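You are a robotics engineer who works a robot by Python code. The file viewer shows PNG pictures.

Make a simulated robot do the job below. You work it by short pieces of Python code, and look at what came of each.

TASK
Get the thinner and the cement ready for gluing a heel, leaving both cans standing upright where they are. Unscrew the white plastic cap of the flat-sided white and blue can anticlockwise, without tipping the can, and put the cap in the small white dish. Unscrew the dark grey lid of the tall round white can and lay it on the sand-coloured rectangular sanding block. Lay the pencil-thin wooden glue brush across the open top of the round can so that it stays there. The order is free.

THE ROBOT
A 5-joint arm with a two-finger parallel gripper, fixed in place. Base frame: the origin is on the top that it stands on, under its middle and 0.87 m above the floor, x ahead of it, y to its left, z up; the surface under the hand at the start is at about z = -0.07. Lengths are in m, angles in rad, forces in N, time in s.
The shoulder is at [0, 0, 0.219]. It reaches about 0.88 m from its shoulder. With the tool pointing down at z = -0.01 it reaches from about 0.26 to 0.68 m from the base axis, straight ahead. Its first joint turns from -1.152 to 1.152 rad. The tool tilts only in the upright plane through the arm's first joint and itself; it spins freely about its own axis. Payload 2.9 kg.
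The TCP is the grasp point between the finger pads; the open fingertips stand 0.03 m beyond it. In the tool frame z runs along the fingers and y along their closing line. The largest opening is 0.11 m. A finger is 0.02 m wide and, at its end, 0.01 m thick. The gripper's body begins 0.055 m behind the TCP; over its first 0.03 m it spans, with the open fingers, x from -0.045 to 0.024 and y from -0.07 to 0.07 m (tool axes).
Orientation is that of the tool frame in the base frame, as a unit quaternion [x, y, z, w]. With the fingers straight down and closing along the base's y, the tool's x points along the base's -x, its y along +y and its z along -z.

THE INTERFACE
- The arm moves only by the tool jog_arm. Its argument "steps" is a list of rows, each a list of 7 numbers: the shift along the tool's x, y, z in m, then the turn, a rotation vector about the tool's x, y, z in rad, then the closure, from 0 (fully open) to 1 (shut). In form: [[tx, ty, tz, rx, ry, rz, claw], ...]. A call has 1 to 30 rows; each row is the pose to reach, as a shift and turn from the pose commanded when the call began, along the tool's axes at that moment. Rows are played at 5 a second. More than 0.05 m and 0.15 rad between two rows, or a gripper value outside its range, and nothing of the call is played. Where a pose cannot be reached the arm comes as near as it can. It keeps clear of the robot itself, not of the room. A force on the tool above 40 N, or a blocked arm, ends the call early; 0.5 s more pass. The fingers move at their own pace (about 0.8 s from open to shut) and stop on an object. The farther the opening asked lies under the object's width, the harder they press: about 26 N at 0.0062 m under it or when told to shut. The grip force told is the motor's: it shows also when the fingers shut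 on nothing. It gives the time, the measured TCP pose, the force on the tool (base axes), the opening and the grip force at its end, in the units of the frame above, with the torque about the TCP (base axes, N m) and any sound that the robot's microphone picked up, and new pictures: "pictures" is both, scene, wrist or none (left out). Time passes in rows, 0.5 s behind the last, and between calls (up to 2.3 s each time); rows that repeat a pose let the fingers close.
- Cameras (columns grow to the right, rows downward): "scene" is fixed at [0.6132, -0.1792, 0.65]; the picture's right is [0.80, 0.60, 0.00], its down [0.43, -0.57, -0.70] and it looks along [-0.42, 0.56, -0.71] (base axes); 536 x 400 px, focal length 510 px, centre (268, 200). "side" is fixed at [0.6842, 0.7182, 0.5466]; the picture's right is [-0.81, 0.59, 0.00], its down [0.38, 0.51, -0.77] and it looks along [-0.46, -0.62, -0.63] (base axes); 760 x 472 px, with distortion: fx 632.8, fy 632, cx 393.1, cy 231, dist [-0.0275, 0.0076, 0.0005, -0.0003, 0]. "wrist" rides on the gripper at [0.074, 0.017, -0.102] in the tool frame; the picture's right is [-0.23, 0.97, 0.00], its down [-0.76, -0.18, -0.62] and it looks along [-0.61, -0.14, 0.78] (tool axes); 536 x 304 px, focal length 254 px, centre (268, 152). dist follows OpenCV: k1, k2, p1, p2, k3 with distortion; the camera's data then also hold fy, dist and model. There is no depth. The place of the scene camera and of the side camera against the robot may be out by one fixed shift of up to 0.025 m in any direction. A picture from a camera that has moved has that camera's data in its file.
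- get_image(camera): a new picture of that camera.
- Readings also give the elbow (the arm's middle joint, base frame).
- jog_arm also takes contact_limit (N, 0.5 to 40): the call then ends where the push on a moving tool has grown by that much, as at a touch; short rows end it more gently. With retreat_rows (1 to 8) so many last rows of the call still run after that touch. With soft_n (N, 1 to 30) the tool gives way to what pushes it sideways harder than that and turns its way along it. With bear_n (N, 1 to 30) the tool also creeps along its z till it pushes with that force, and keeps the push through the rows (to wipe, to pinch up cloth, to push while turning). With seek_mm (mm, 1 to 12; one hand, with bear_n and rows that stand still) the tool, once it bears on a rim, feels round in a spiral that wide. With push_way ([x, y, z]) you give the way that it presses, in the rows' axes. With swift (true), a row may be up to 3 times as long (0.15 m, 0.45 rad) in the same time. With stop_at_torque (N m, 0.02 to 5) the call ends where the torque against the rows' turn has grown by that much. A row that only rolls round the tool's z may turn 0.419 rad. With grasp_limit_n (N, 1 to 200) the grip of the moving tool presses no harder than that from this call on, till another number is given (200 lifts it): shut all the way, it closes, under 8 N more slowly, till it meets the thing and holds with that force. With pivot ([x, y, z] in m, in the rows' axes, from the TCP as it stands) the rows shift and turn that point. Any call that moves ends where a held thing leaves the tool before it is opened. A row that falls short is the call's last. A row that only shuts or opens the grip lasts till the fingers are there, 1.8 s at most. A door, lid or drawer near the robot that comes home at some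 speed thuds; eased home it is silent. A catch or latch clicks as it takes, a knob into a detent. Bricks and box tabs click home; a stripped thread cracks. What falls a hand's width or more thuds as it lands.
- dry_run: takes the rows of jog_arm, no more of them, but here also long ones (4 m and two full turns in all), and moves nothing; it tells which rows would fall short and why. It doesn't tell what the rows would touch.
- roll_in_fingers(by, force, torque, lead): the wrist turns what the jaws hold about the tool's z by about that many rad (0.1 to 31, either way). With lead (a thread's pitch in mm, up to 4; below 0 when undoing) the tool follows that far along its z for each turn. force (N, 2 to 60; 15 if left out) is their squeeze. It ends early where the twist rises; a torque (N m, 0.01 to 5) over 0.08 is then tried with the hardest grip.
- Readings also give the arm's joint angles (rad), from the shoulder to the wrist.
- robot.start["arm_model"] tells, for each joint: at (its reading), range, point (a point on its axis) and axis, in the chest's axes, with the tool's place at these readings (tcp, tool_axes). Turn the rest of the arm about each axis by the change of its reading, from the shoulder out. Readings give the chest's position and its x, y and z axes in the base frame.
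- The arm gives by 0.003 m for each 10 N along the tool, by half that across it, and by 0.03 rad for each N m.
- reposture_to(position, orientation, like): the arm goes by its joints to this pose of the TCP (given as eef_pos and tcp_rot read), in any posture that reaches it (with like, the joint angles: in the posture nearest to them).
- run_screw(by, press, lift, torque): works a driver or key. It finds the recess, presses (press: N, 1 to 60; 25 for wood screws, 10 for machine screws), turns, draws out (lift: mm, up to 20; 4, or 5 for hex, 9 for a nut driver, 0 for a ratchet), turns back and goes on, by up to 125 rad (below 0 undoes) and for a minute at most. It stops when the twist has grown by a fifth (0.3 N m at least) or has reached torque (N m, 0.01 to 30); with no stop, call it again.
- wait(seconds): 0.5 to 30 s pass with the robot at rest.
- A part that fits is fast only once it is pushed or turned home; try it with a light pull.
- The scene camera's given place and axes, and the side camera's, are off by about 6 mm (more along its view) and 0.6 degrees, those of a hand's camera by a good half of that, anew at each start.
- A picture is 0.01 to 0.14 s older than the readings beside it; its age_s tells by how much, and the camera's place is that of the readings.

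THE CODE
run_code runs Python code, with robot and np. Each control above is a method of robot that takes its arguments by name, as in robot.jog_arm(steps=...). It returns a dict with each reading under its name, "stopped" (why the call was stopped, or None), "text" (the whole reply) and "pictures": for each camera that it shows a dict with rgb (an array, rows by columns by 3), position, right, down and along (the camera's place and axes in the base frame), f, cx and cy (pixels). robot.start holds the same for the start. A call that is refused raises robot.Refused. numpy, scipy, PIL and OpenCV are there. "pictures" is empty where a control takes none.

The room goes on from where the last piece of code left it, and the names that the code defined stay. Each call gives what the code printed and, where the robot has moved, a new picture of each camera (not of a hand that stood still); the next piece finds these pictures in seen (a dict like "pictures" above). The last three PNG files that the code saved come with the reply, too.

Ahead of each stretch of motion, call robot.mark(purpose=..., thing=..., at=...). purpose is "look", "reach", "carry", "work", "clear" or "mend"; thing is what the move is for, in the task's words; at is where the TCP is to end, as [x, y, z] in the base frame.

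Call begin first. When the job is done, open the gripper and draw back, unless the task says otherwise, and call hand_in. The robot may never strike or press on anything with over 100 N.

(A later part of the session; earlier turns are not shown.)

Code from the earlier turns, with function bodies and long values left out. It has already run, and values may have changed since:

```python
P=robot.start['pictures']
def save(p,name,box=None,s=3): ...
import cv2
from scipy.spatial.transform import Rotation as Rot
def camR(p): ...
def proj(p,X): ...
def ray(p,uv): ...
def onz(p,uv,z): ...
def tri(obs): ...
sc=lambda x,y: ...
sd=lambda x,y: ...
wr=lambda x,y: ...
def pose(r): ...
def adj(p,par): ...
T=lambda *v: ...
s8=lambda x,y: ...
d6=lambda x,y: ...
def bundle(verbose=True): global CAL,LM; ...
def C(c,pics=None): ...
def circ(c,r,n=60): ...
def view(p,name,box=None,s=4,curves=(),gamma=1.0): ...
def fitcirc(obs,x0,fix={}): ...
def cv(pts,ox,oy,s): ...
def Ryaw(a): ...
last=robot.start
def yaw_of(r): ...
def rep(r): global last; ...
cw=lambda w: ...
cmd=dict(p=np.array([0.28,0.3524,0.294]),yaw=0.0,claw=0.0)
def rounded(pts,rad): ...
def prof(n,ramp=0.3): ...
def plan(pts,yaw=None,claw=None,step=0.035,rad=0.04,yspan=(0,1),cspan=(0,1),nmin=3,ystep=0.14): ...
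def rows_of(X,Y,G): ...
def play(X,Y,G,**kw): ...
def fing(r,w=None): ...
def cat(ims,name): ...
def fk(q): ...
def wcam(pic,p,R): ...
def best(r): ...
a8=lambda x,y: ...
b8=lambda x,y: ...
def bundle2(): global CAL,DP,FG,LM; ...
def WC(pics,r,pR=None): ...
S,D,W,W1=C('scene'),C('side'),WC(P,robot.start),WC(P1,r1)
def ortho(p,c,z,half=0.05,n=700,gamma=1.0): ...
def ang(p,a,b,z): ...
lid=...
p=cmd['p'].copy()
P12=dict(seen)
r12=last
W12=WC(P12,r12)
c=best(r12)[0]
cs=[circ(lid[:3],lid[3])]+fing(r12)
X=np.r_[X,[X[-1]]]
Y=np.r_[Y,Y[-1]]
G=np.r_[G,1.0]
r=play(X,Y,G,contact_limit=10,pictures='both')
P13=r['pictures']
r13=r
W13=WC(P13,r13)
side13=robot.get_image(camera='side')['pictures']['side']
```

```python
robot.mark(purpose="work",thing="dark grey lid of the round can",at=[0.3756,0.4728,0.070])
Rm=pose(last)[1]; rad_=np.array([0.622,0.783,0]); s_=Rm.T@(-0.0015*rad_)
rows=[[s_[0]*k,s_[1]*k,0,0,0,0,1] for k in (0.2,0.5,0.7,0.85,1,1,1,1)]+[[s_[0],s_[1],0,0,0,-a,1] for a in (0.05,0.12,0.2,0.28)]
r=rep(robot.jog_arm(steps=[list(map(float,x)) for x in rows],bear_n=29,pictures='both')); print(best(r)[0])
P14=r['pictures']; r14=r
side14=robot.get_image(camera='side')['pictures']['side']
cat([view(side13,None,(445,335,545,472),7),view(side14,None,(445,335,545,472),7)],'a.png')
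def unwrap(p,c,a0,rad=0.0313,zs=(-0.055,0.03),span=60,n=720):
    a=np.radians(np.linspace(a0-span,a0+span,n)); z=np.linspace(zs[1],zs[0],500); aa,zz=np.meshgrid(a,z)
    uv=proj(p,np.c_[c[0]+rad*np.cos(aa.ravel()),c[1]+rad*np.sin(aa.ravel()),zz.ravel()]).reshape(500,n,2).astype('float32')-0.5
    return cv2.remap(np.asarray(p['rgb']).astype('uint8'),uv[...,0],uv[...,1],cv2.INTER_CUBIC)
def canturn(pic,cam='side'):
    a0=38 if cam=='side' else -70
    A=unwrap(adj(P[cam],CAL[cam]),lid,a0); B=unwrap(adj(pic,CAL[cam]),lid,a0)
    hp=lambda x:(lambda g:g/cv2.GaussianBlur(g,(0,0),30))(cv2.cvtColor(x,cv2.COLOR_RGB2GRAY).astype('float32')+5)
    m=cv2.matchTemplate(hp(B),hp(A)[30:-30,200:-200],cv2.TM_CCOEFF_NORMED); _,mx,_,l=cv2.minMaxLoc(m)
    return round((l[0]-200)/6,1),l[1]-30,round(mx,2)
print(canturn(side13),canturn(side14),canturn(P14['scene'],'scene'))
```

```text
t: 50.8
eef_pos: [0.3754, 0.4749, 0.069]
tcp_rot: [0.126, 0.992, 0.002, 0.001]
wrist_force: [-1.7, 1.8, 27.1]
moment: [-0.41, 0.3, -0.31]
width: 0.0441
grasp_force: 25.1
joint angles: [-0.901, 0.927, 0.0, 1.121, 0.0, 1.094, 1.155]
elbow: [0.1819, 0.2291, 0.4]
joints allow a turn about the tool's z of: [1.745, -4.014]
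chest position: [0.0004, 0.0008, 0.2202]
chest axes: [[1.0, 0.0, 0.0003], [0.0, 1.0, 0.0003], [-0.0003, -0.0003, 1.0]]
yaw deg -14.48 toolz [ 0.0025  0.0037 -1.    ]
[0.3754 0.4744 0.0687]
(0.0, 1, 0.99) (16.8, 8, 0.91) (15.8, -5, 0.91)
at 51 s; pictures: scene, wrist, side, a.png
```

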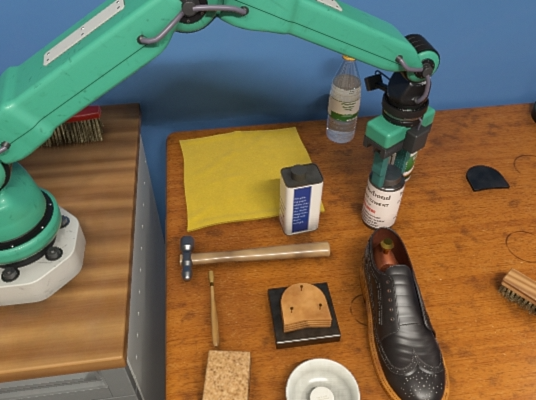

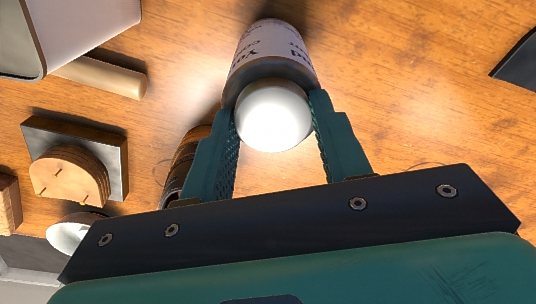

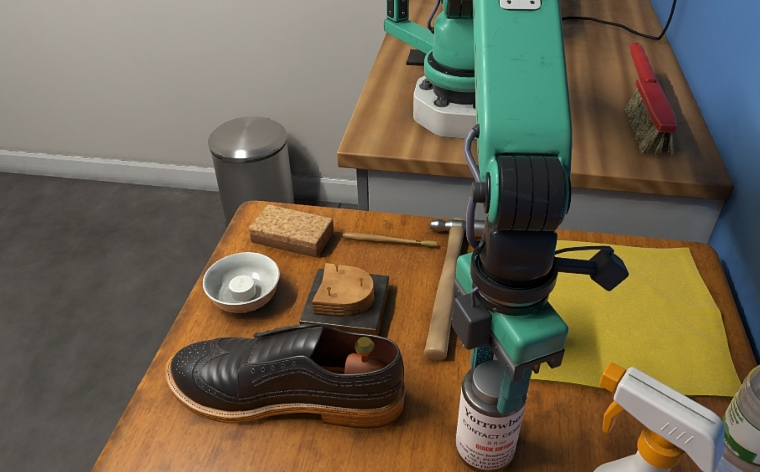

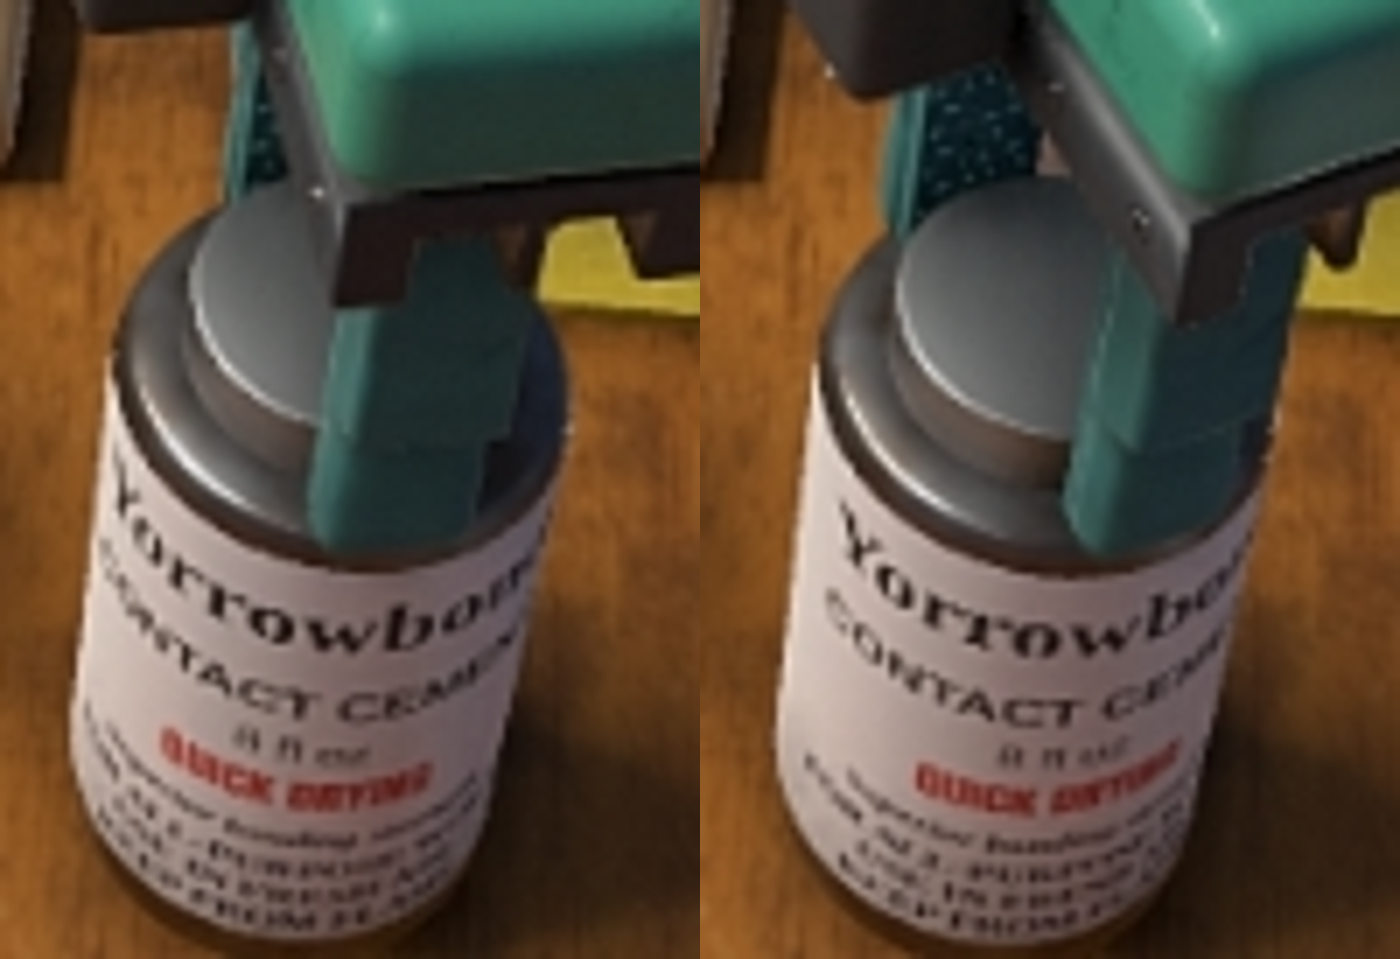

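```python
def cop(r,zt=-0.069):
    F=np.array(r.get('mean force',r['wrist_force']));M=np.array(r['moment']);h=pose(r)[0][2]-zt
    return np.array([(-h*F[0]-M[1])/F[2],(M[0]-h*F[1])/F[2]])
print(cop(r14))
Rm=pose(last)[1]; tan_=np.array([-0.783,0.622,0]); w_=Rm.T@(0.017*tan_)
rows=[[0,0,0,w_[0]*k,w_[1]*k,0,1] for k in (0.5,1,1,1)]
r=rep(robot.jog_arm(steps=[list(map(float,x)) for x in rows],bear_n=30)); print(best(r)[0],cop(r))
```

```text
[-0.0024 -0.0243]
t: 51.8
eef_pos: [0.3755, 0.4749, 0.069]
tcp_rot: [0.122, 0.993, 0.0, 0.0]
wrist_force: [-4.1, -5.1, 29.1]
mean force: [-3.83, -3.77, 30.17]
moment: [0.1, 0.04, -0.18]
width: 0.0441
grasp_force: 25.9
joint angles: [-0.901, 0.929, 0.0, 1.117, 0.0, 1.096, 1.148]
elbow: [0.1819, 0.2291, 0.4]
joints allow a turn about the tool's z of: [1.745, -4.014]
chest position: [0.0004, 0.0007, 0.2202]
chest axes: [[1.0, 0.0, 0.0003], [0.0, 1.0, 0.0004], [-0.0003, -0.0004, 1.0]]
yaw deg -14.01 toolz [ 0.  0. -1.]
[0.3757 0.4747 0.0688] [0.0162 0.0206]
at 52 s; pictures: scene, wrist, side
```

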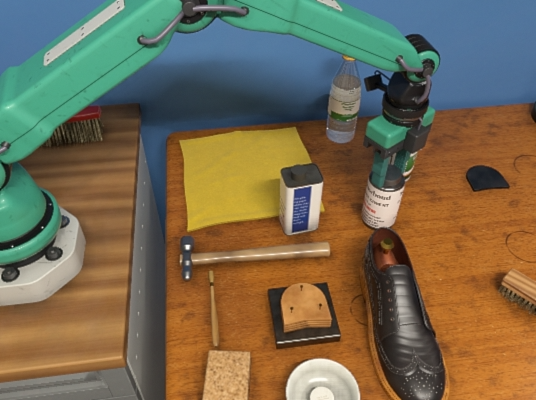

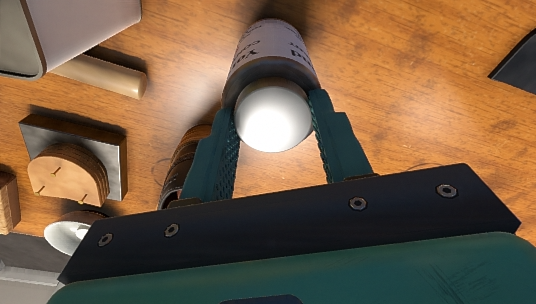

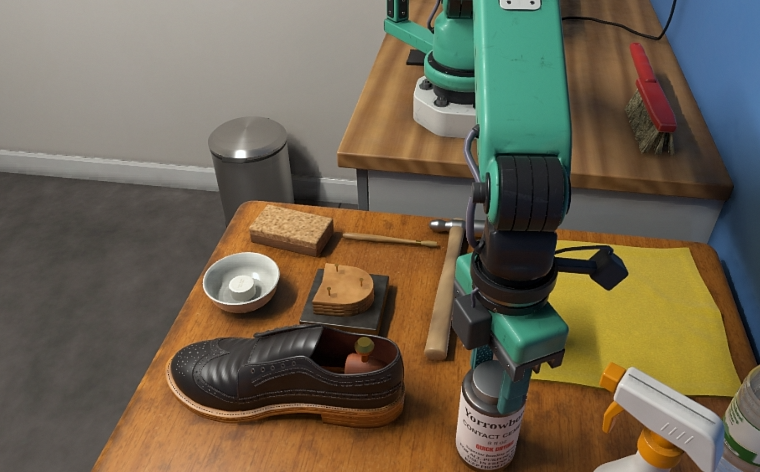

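```python
Rm=pose(last)[1]; s_=Rm.T@(-0.0008*rad_)
rows=[[s_[0],s_[1],0,0,0,0,1]]*3
r=rep(robot.jog_arm(steps=[list(map(float,x)) for x in rows],bear_n=30)); print(best(r)[0],cop(r))
```

```text
t: 52.6
eef_pos: [0.3755, 0.4749, 0.069]
tcp_rot: [0.122, 0.993, 0.0, 0.0]
wrist_force: [-1.7, -1.2, 29.7]
mean force: [-2.52, -1.46, 29.82]
moment: [0.03, 0.02, -0.16]
width: 0.0441
grasp_force: 26.2
joint angles: [-0.901, 0.929, 0.0, 1.119, 0.0, 1.096, 1.148]
elbow: [0.1819, 0.2291, 0.4]
joints allow a turn about the tool's z of: [1.745, -4.014]
chest position: [0.0004, 0.0008, 0.2202]
chest axes: [[1.0, 0.0, 0.0003], [0.0, 1.0, 0.0003], [-0.0003, -0.0003, 1.0]]
yaw deg -14.01 toolz [ 0.  0. -1.]
[0.3755 0.4744 0.0685] [0.011  0.0078]
at 53 s; pictures: scene, wrist, side
```

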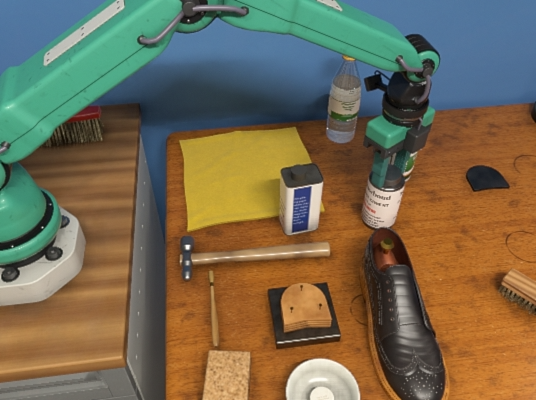

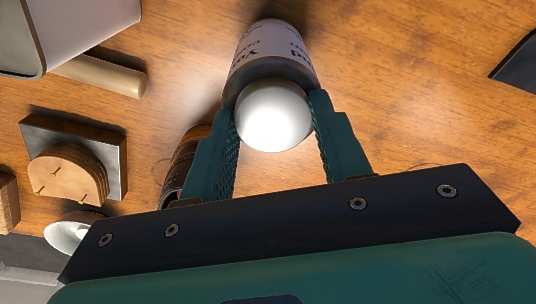

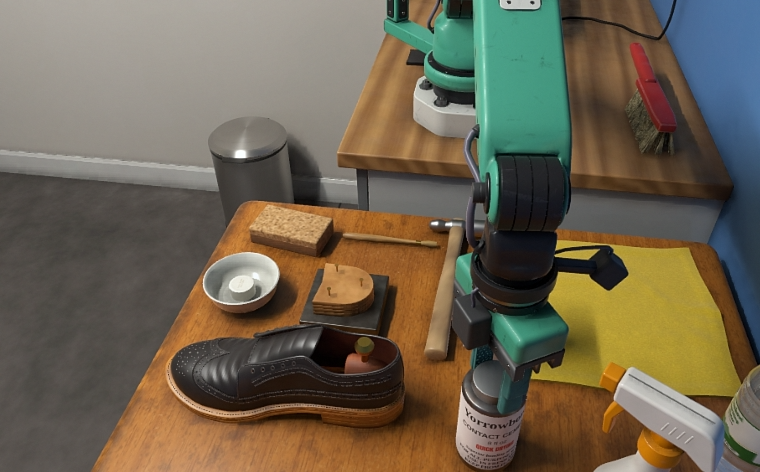

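```python
Rm=pose(last)[1]; s_=Rm.T@np.array([-0.0007,-0.0006,0]); w_=Rm.T@(0.002*tan_)
rows=[[s_[0],s_[1],0.003,w_[0],w_[1],-a,1] for a in (0,0.0,0.05,0.10,0.15)]
r=rep(robot.jog_arm(steps=[list(map(float,x)) for x in rows],pictures='both')); print(best(r)[0],cop(r))
P15=r['pictures']; r15=r
side15=robot.get_image(camera='side')['pictures']['side']
cat([view(side14,None,(445,335,545,472),7),view(side15,None,(445,335,545,472),7)],'a.png')
print(canturn(side15),canturn(P15['scene'],'scene'))
```

```text
t: 54.0
eef_pos: [0.3764, 0.4737, 0.0688]
tcp_rot: [0.057, 0.998, 0.0, 0.0]
wrist_force: [-0.4, -1.3, 36.3]
moment: [-0.14, 0.05, -0.45]
width: 0.0441
grasp_force: 25.7
joint angles: [-0.901, 0.927, 0.0, 1.121, 0.0, 1.096, 1.014]
elbow: [0.1819, 0.2291, 0.4]
joints allow a turn about the tool's z of: [1.92, -4.014]
chest position: [0.0004, 0.0007, 0.2202]
chest axes: [[1.0, 0.0, 0.0003], [0.0, 1.0, 0.0004], [-0.0003, -0.0004, 1.0]]
yaw deg -6.54 toolz [ 0.  0. -1.]
[0.3758 0.4737 0.0686] [0.0001 0.0011]
(23.2, 4, 0.93) (24.3, 2, 0.86)
at 54 s; pictures: scene, wrist, side, a.png
```

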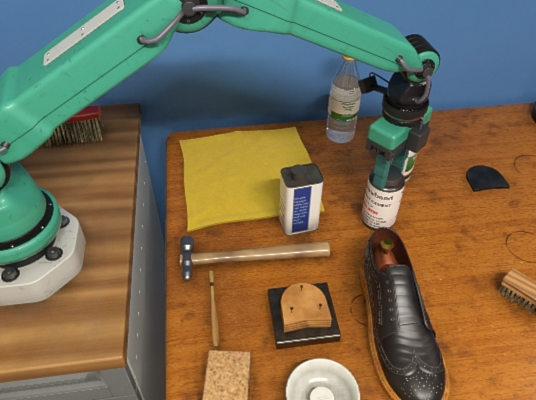

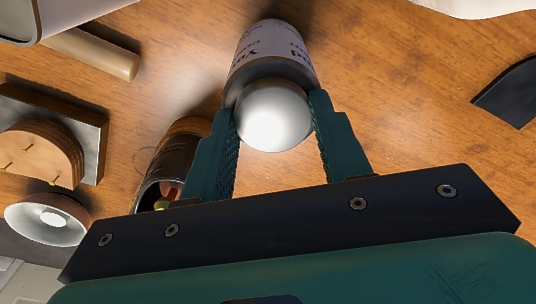

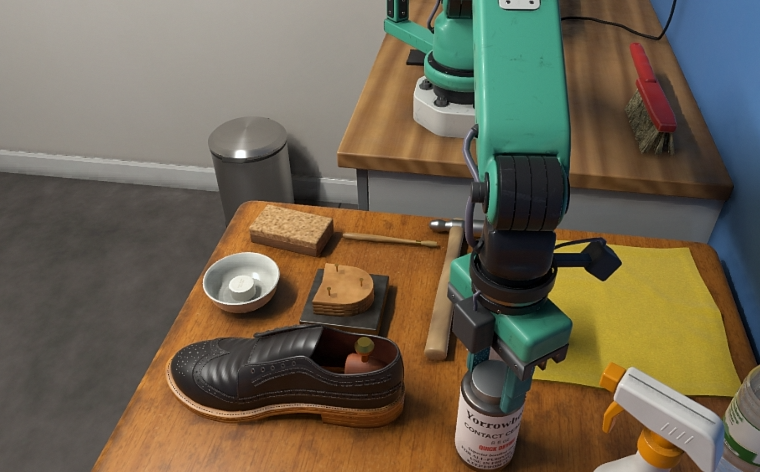

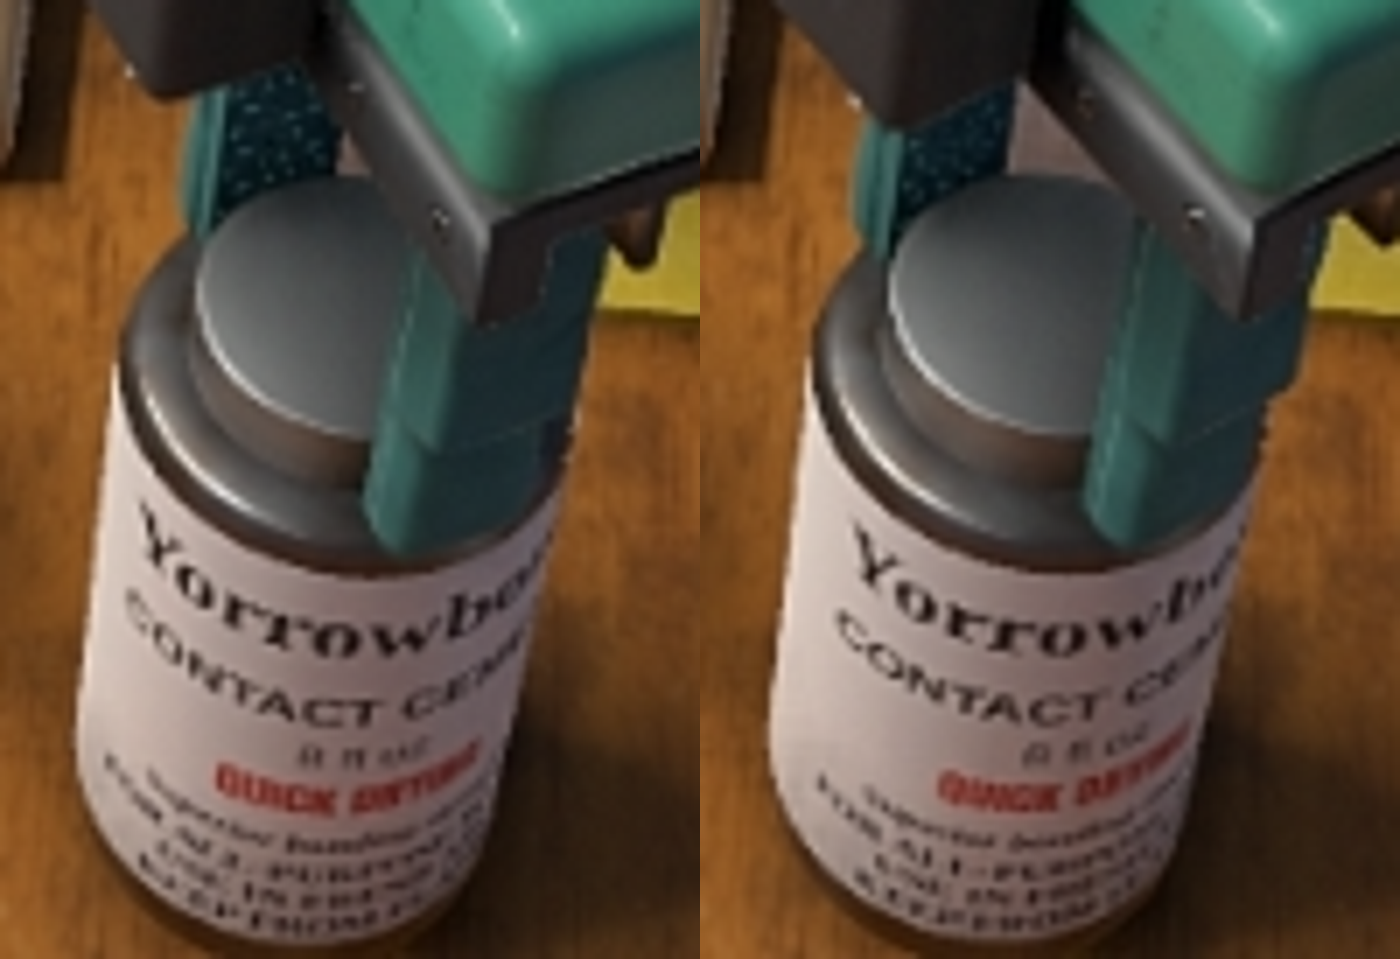

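```python
c15=best(r15)[0]
def fing3(r):
    p,R=best(r); w=r['width']/2+0.0005; out=[]
    for s in (1,-1): out.append(np.array([p+R@np.array(v) for v in [(.0093,s*w,.03),(-.0093,s*w,.03),(-.0093,s*(w+.01),.03),(.0093,s*(w+.01),.03),(.0093,s*w,.03)]]))
    return out
cs=[circ([c15[0],c15[1],.0502],.0225),circ([c15[0],c15[1],.0378],.0225)]+fing3(r15)
D15=adj(side15,CAL['side'])
cat([view(D15,None,(455,355,535,425),11,gamma=.7),view(D15,None,(455,355,535,425),11,cs,gamma=.7)],'a.png')
S15=C('scene',P15)
cat([view(S15,None,(362,155,412,200),17,gamma=.7),view(S15,None,(362,155,412,200),17,cs,gamma=.7)],'b.png')
cat([view(P13['wrist'],None,(205,10,345,165),6,gamma=.6),view(P15['wrist'],None,(205,10,345,165),6,gamma=.6)],'c.png')
```

```text
at 54 s; pictures: a.png, b.png, c.png
```

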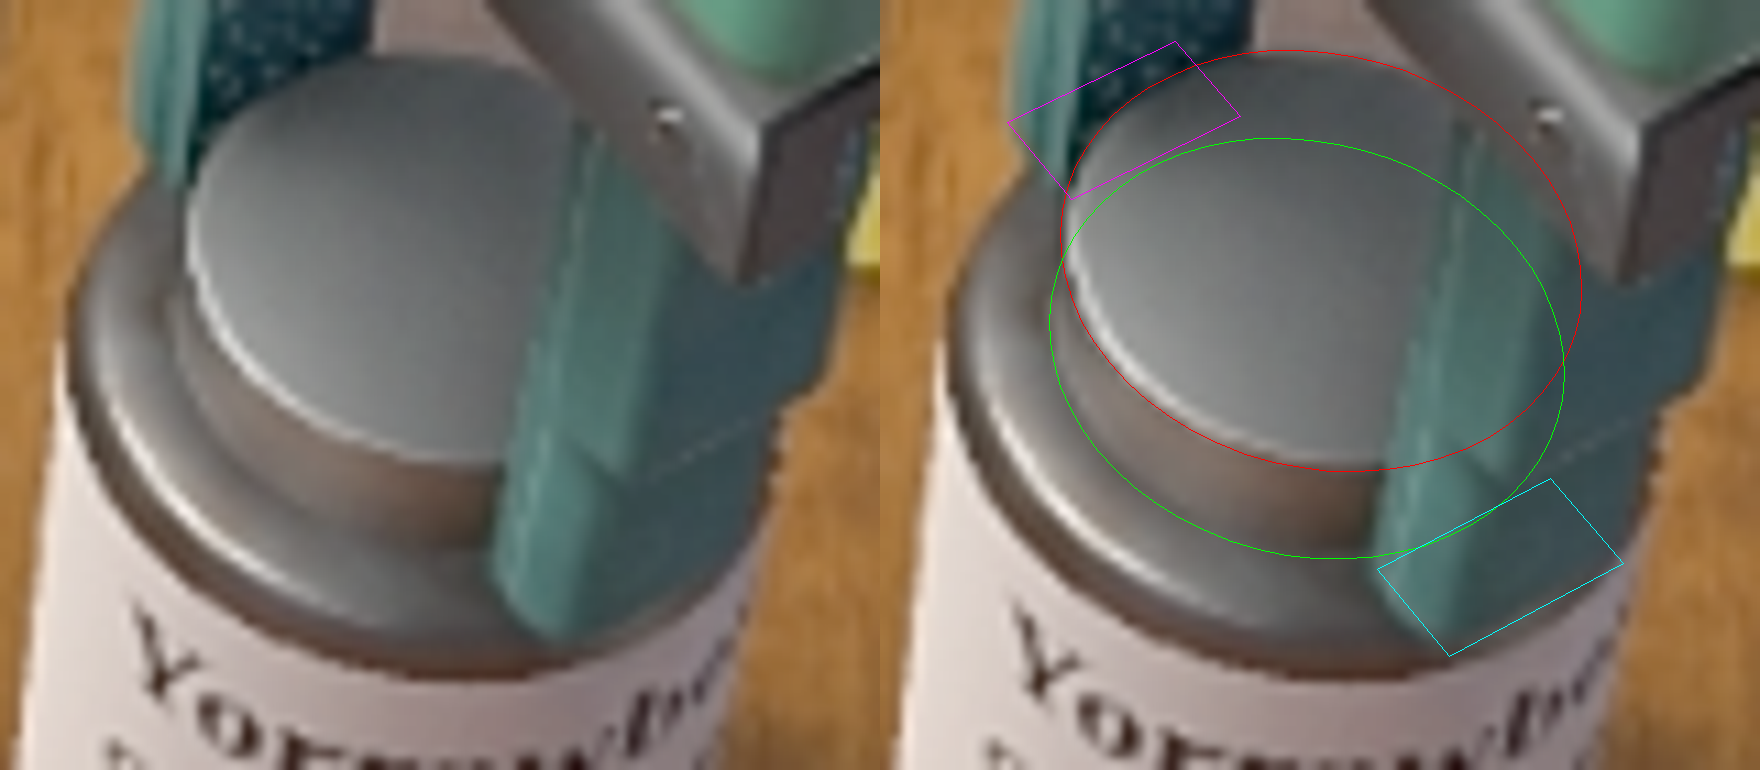

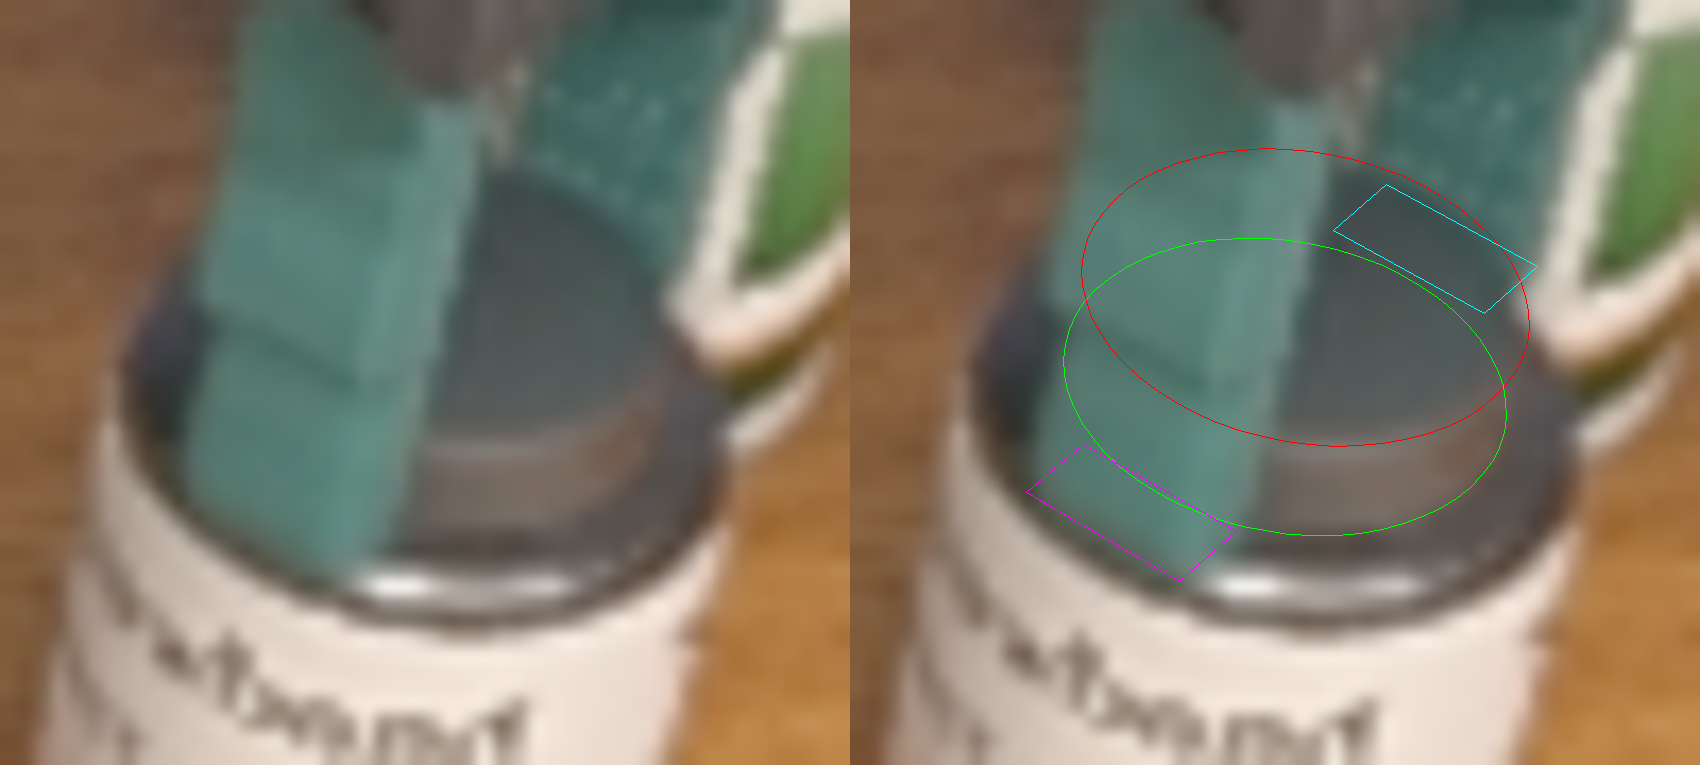

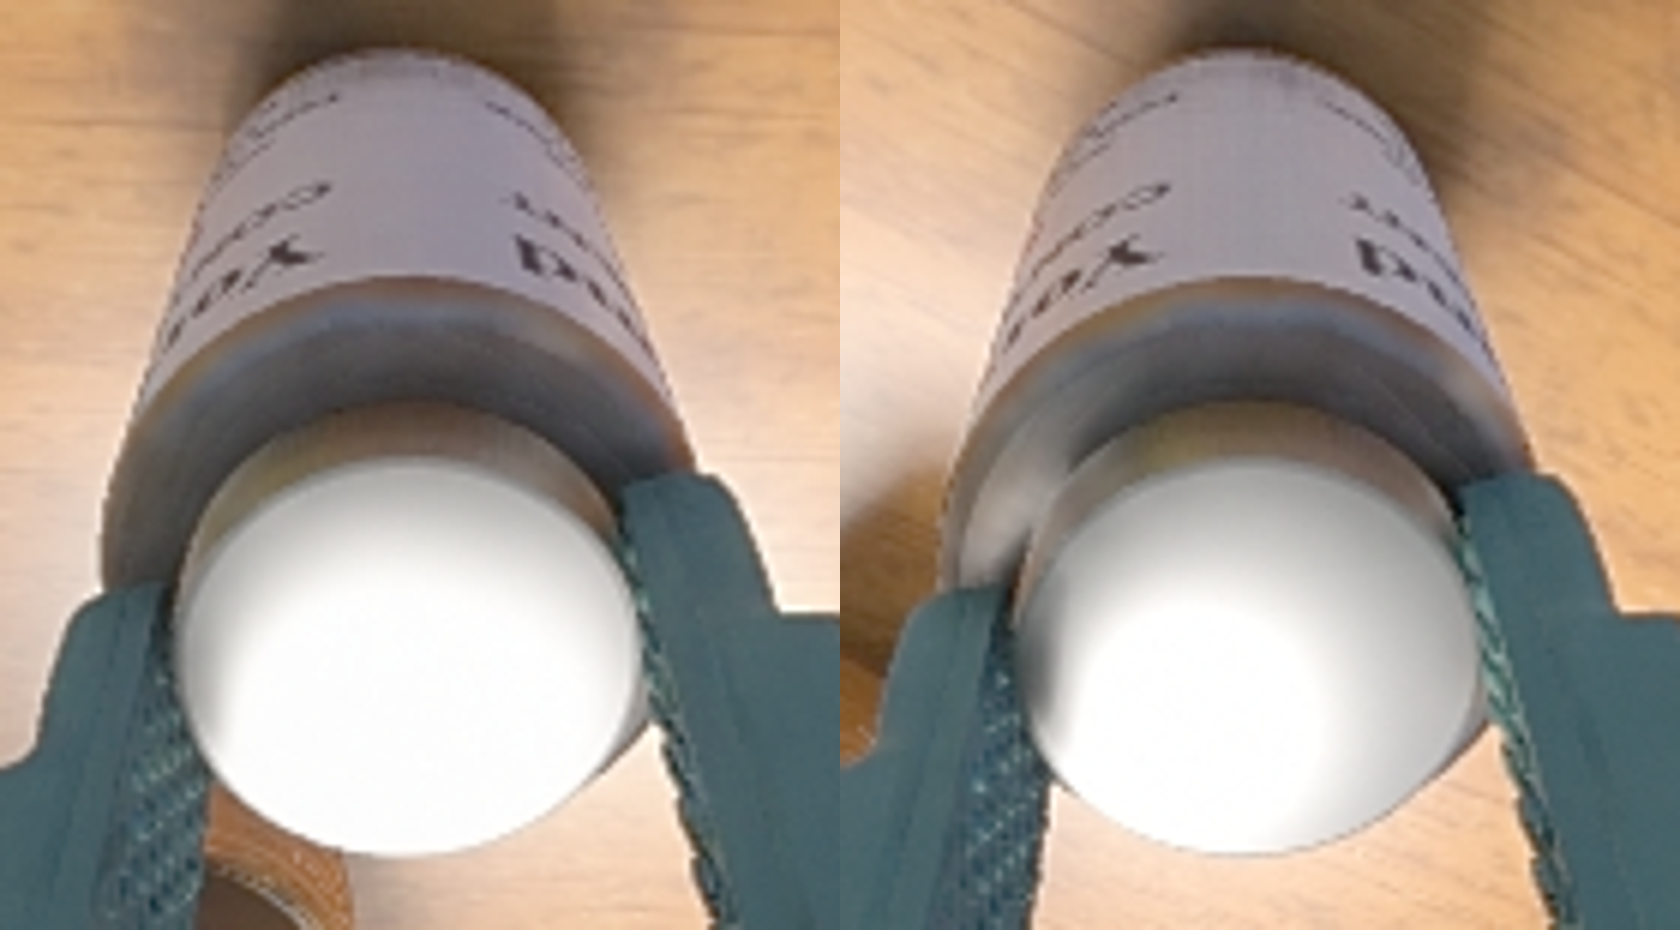

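```python
robot.mark(purpose="mend",thing="round can, turned along with its lid",at=[0.3756,0.4733,0.074])
def rowrel(Rc,dp,Rn,g): return [*map(float,Rc.T@np.array(dp)),*map(float,Rot.from_matrix(Rc.T@Rn).as_rotvec()),float(g)]
Rt=lambda t,y:Rot.from_rotvec(t*tan_).as_matrix()@Ryaw(y)
yc=np.radians(-30)+0.43; Rc=Rt(0.019,yc)
back=0.0023*rad_+np.array([0.0007,0.0010,0.0165])
rows=[rowrel(Rc,back*k,Rt(0.019*(1-k),yc-0.02*k),1) for k in (0.25,0.55,0.85,1,1)]
r=rep(robot.jog_arm(steps=rows)); print(best(r)[0]); yc-=0.02
```

```text
t: 55.1
eef_pos: [0.3766, 0.4736, 0.0688]
tcp_rot: [0.056, 0.998, 0.0, 0.0]
wrist_force: [0.6, -0.3, 6.7]
moment: [-0.18, 0.0, 0.1]
width: 0.0441
grasp_force: 26.0
joint angles: [-0.899, 0.925, 0.0, 1.121, 0.0, 1.094, 1.011]
elbow: [0.1802, 0.2269, 0.402]
joints allow a turn about the tool's z of: [1.92, -4.014]
chest position: [0.0004, 0.0008, 0.2202]
chest axes: [[1.0, 0.0, 0.0001], [0.0, 1.0, 0.0001], [-0.0001, -0.0001, 1.0]]
yaw deg -6.42 toolz [ 0.  0. -1.]
[0.3766 0.4735 0.0693]
at 55 s; pictures: scene, wrist, side
```

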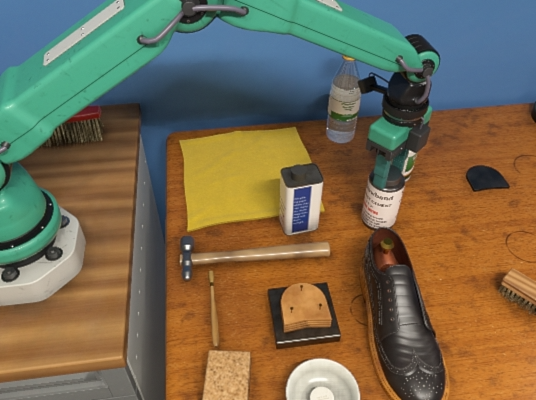

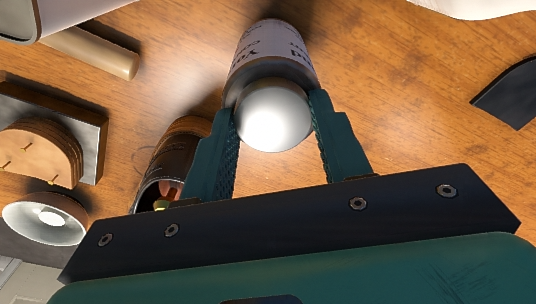

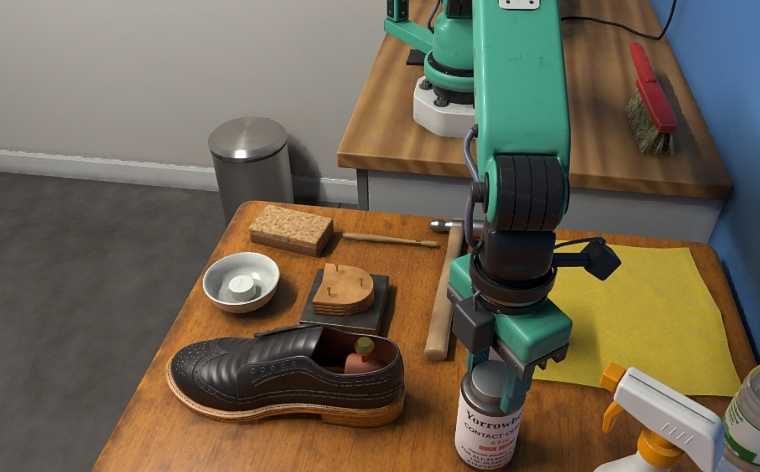

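```python
Rc=Ryaw(yc); y1=np.radians(-32)
up=np.array([-0.0006,-0.0003,0.0037])
rows=[rowrel(Rc,up*min(1,.5+2*k),Ryaw(yc+(y1-yc)*k),1) for k in (0.1,0.35,0.65,0.9,1)]
o=cw(0.056)
rows+=[rowrel(Rc,up,Ryaw(y1),o),rowrel(Rc,up+[0,0,.0025],Ryaw(y1),o),rowrel(Rc,up+[0,0,.0045],Ryaw(y1),o)]
r=rep(robot.jog_arm(steps=rows,pictures='both')); print(best(r)[0]); yc=y1
P16=r['pictures']; r16=r; W16=WC(P16,r16)
side16=robot.get_image(camera='side')['pictures']['side']
print(canturn(side16))
cat([ortho(W16,best(r)[0],lid[2],.035),view(side16,None,(445,335,545,472),6),view(P16['scene'],None,(355,140,425,235),8)],'a.png')
```

```text
t: 57.4
eef_pos: [0.3756, 0.4744, 0.0736]
tcp_rot: [0.273, 0.962, 0.0, -0.001]
wrist_force: [-0.4, -1.4, 0.0]
moment: [0.03, -0.01, 0.03]
width: 0.056
grasp_force: 0.0
joint angles: [-0.901, 0.918, 0.0, 1.122, 0.0, 1.101, 1.457]
elbow: [0.1792, 0.2236, 0.4013]
joints allow a turn about the tool's z of: [1.396, -4.363]
chest position: [0.0004, 0.0008, 0.2202]
chest axes: [[1.0, 0.0, 0.0], [0.0, 1.0, 0.0], [0.0, 0.0, 1.0]]
yaw deg -31.69 toolz [-0.0019  0.0005 -1.    ]
[0.3754 0.474  0.0736]
(-0.2, -9, 0.96)
at 57 s; pictures: scene, wrist, side, a.png
```

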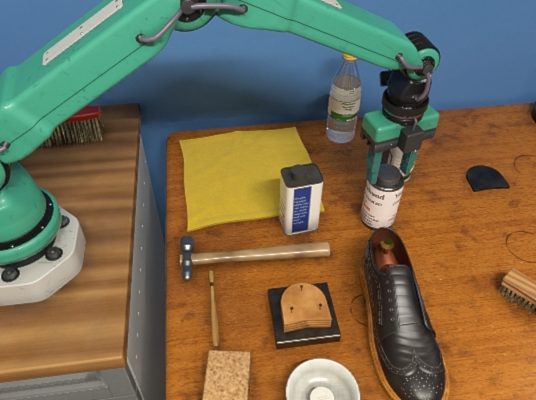

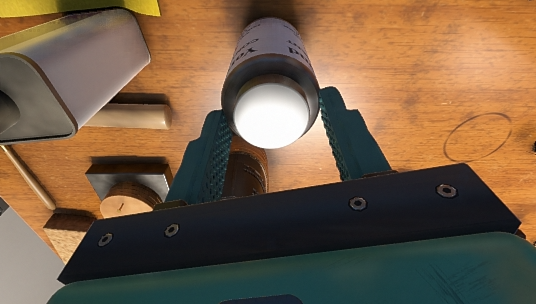

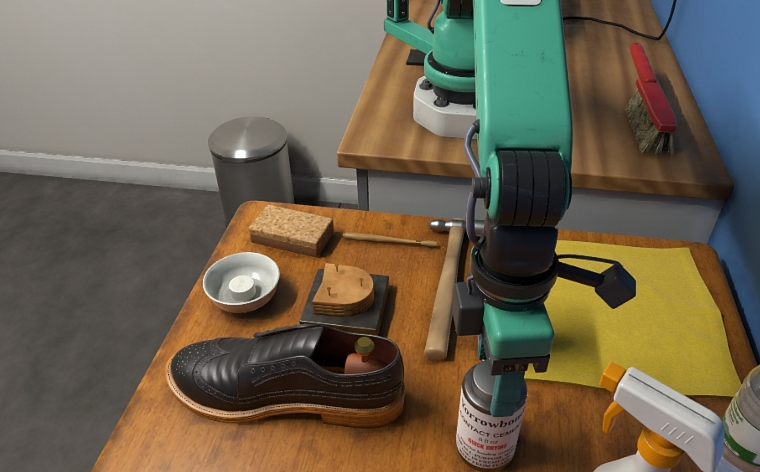

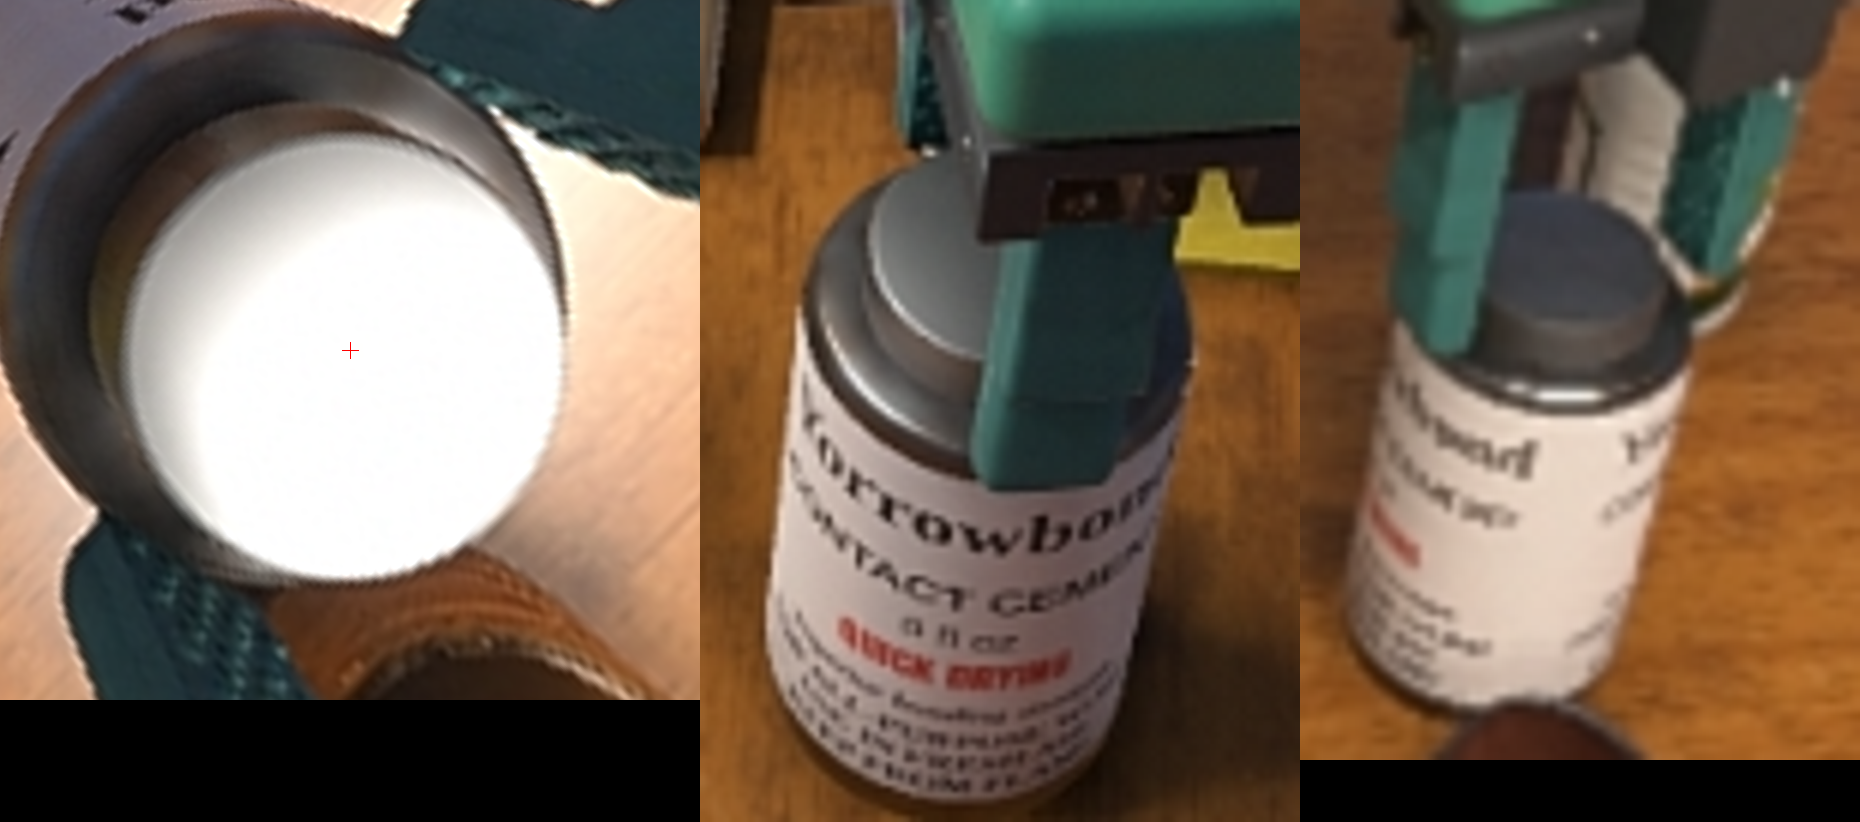

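```python
Rc=Ryaw(yc); d_=[-0.0007,-0.0006,0]
r=rep(robot.jog_arm(steps=[rowrel(Rc,d_,Rc,o),rowrel(Rc,d_,Rc,1)],pictures='wrist')); print(best(r)[0]); P17=r['pictures']
robot.mark(purpose="work",thing="dark grey lid of the round can",at=[0.3747,0.4734,0.0735])
dn=-0.0028*rad_+np.array([0,0,-0.0165])
rows=[rowrel(Rc,dn*k,Rt(0.016*k,yc),1) for k in (0.25,0.55,0.85,1)]
r=rep(robot.jog_arm(steps=rows)); print(best(r)[0],cop(r))
if not r['stopped'] and r['wrist_force'][2]>22 and np.linalg.norm(cop(r))<0.015:
    r=rep(robot.jog_arm(steps=[[0,0,0,0,0,-a,1] for a in (0.03,0.09,0.17,0.25)],bear_n=30,pictures='both')); print(best(r)[0],cop(r)); yc+=0.25
    P18=r['pictures']; r18=r
    side18=robot.get_image(camera='side')['pictures']['side']
    print(canturn(side18))
    cat([view(P17['wrist'],None,(205,10,345,165),6,gamma=.6),view(P18['wrist'],None,(205,10,345,165),6,gamma=.6)],'c.png')
    cat([view(side16,None,(445,335,545,472),7),view(side18,None,(445,335,545,472),7)],'a.png')
```

```text
t: 58.8
eef_pos: [0.3741, 0.473, 0.0737]
tcp_rot: [0.273, 0.962, 0.0, -0.001]
wrist_force: [0.6, 0.6, -0.2]
moment: [-0.05, -0.01, -0.02]
width: 0.0438
grasp_force: 26.2
joint angles: [-0.902, 0.915, 0.0, 1.131, 0.0, 1.096, 1.457]
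elbow: [0.1763, 0.2262, 0.4055]
joints allow a turn about the tool's z of: [1.396, -4.363]
chest position: [0.0004, 0.0008, 0.2202]
chest axes: [[1.0, 0.0, 0.0], [0.0, 1.0, 0.0], [0.0, 0.0, 1.0]]
yaw deg -31.69 toolz [-0.0019  0.0005 -1.    ]
[0.3739 0.4729 0.0731]
t: 60.0
eef_pos: [0.3737, 0.4741, 0.0712]
tcp_rot: [0.275, 0.961, -0.002, -0.001]
wrist_force: [-3.3, 1.1, 24.3]
moment: [0.03, 0.09, -0.1]
width: 0.0441
grasp_force: 25.7
joint angles: [-0.902, 0.922, 0.0, 1.124, 0.0, 1.1, 1.461]
elbow: [0.1788, 0.2275, 0.4018]
joints allow a turn about the tool's z of: [1.396, -4.363]
chest position: [0.0004, 0.0008, 0.2202]
chest axes: [[1.0, 0.0, 0.0002], [0.0, 1.0, 0.0003], [-0.0002, -0.0003, 1.0]]
yaw deg -31.94 toolz [-0.003  -0.0033 -1.    ]
[0.3739 0.4737 0.0709] [ 0.0153 -0.0051]
at 60 s; pictures: scene, wrist, side
```

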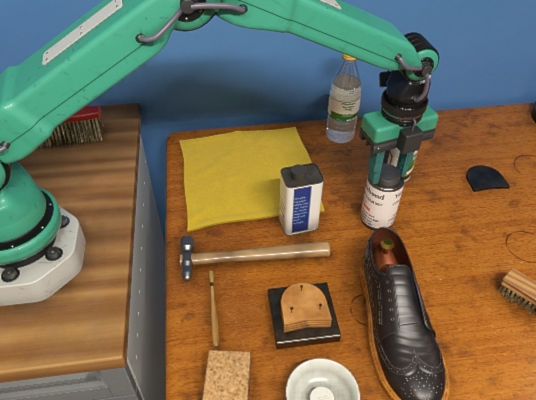

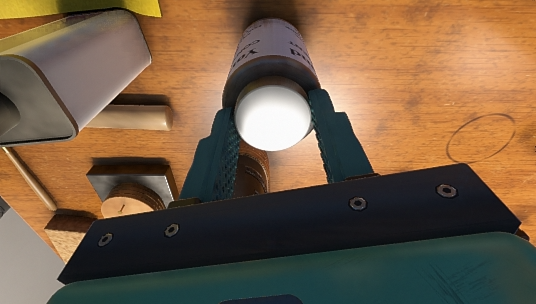

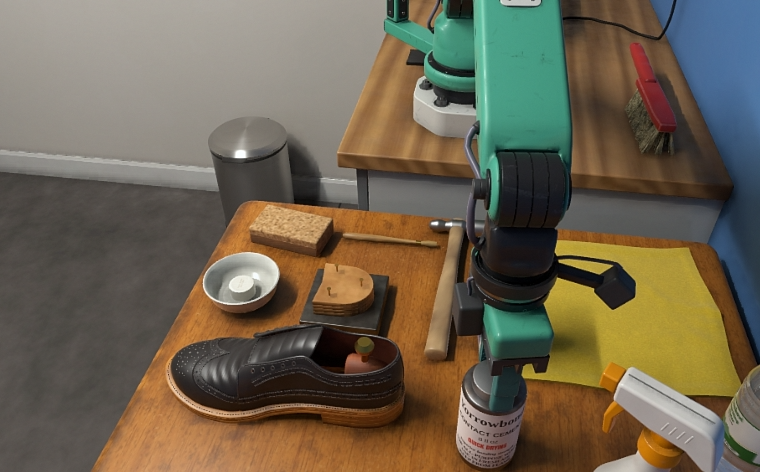

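```python
P17b=dict(seen)
s_=Rc.T@np.array([-0.0006,0.0003,0])
r=rep(robot.jog_arm(steps=[[float(s_[0]),float(s_[1]),0,0,0,-a,1] for a in (0.03,0.10,0.19,0.28)],pictures='both')); print(best(r)[0],cop(r)); yc+=0.28
P18=r['pictures']; r18=r
side18=robot.get_image(camera='side')['pictures']['side']
print(canturn(side18))
cat([view(q['wrist'],None,(205,10,345,165),4.4,gamma=.6) for q in (P17,P17b,P18)],'c.png')
cat([view(side16,None,(445,335,545,472),7),view(side18,None,(445,335,545,472),7)],'a.png')
```

```text
t: 61.2
eef_pos: [0.3736, 0.4744, 0.0711]
tcp_rot: [0.142, 0.99, -0.001, -0.001]
wrist_force: [1.7, -1.0, 24.1]
moment: [-0.04, -0.06, -0.15]
width: 0.0439
grasp_force: 25.4
joint angles: [-0.902, 0.922, 0.0, 1.124, 0.0, 1.1, 1.187]
elbow: [0.1792, 0.2257, 0.4005]
joints allow a turn about the tool's z of: [1.745, -4.189]
chest position: [0.0004, 0.0008, 0.2202]
chest axes: [[1.0, 0.0, 0.0002], [0.0, 1.0, 0.0003], [-0.0002, -0.0003, 1.0]]
yaw deg -16.33 toolz [-0.0023 -0.0017 -1.    ]
[0.3738 0.4738 0.0708] [-0.0074  0.0042]
(-0.2, -11, 0.95)
at 61 s; pictures: scene, wrist, side, c.png, a.png
```

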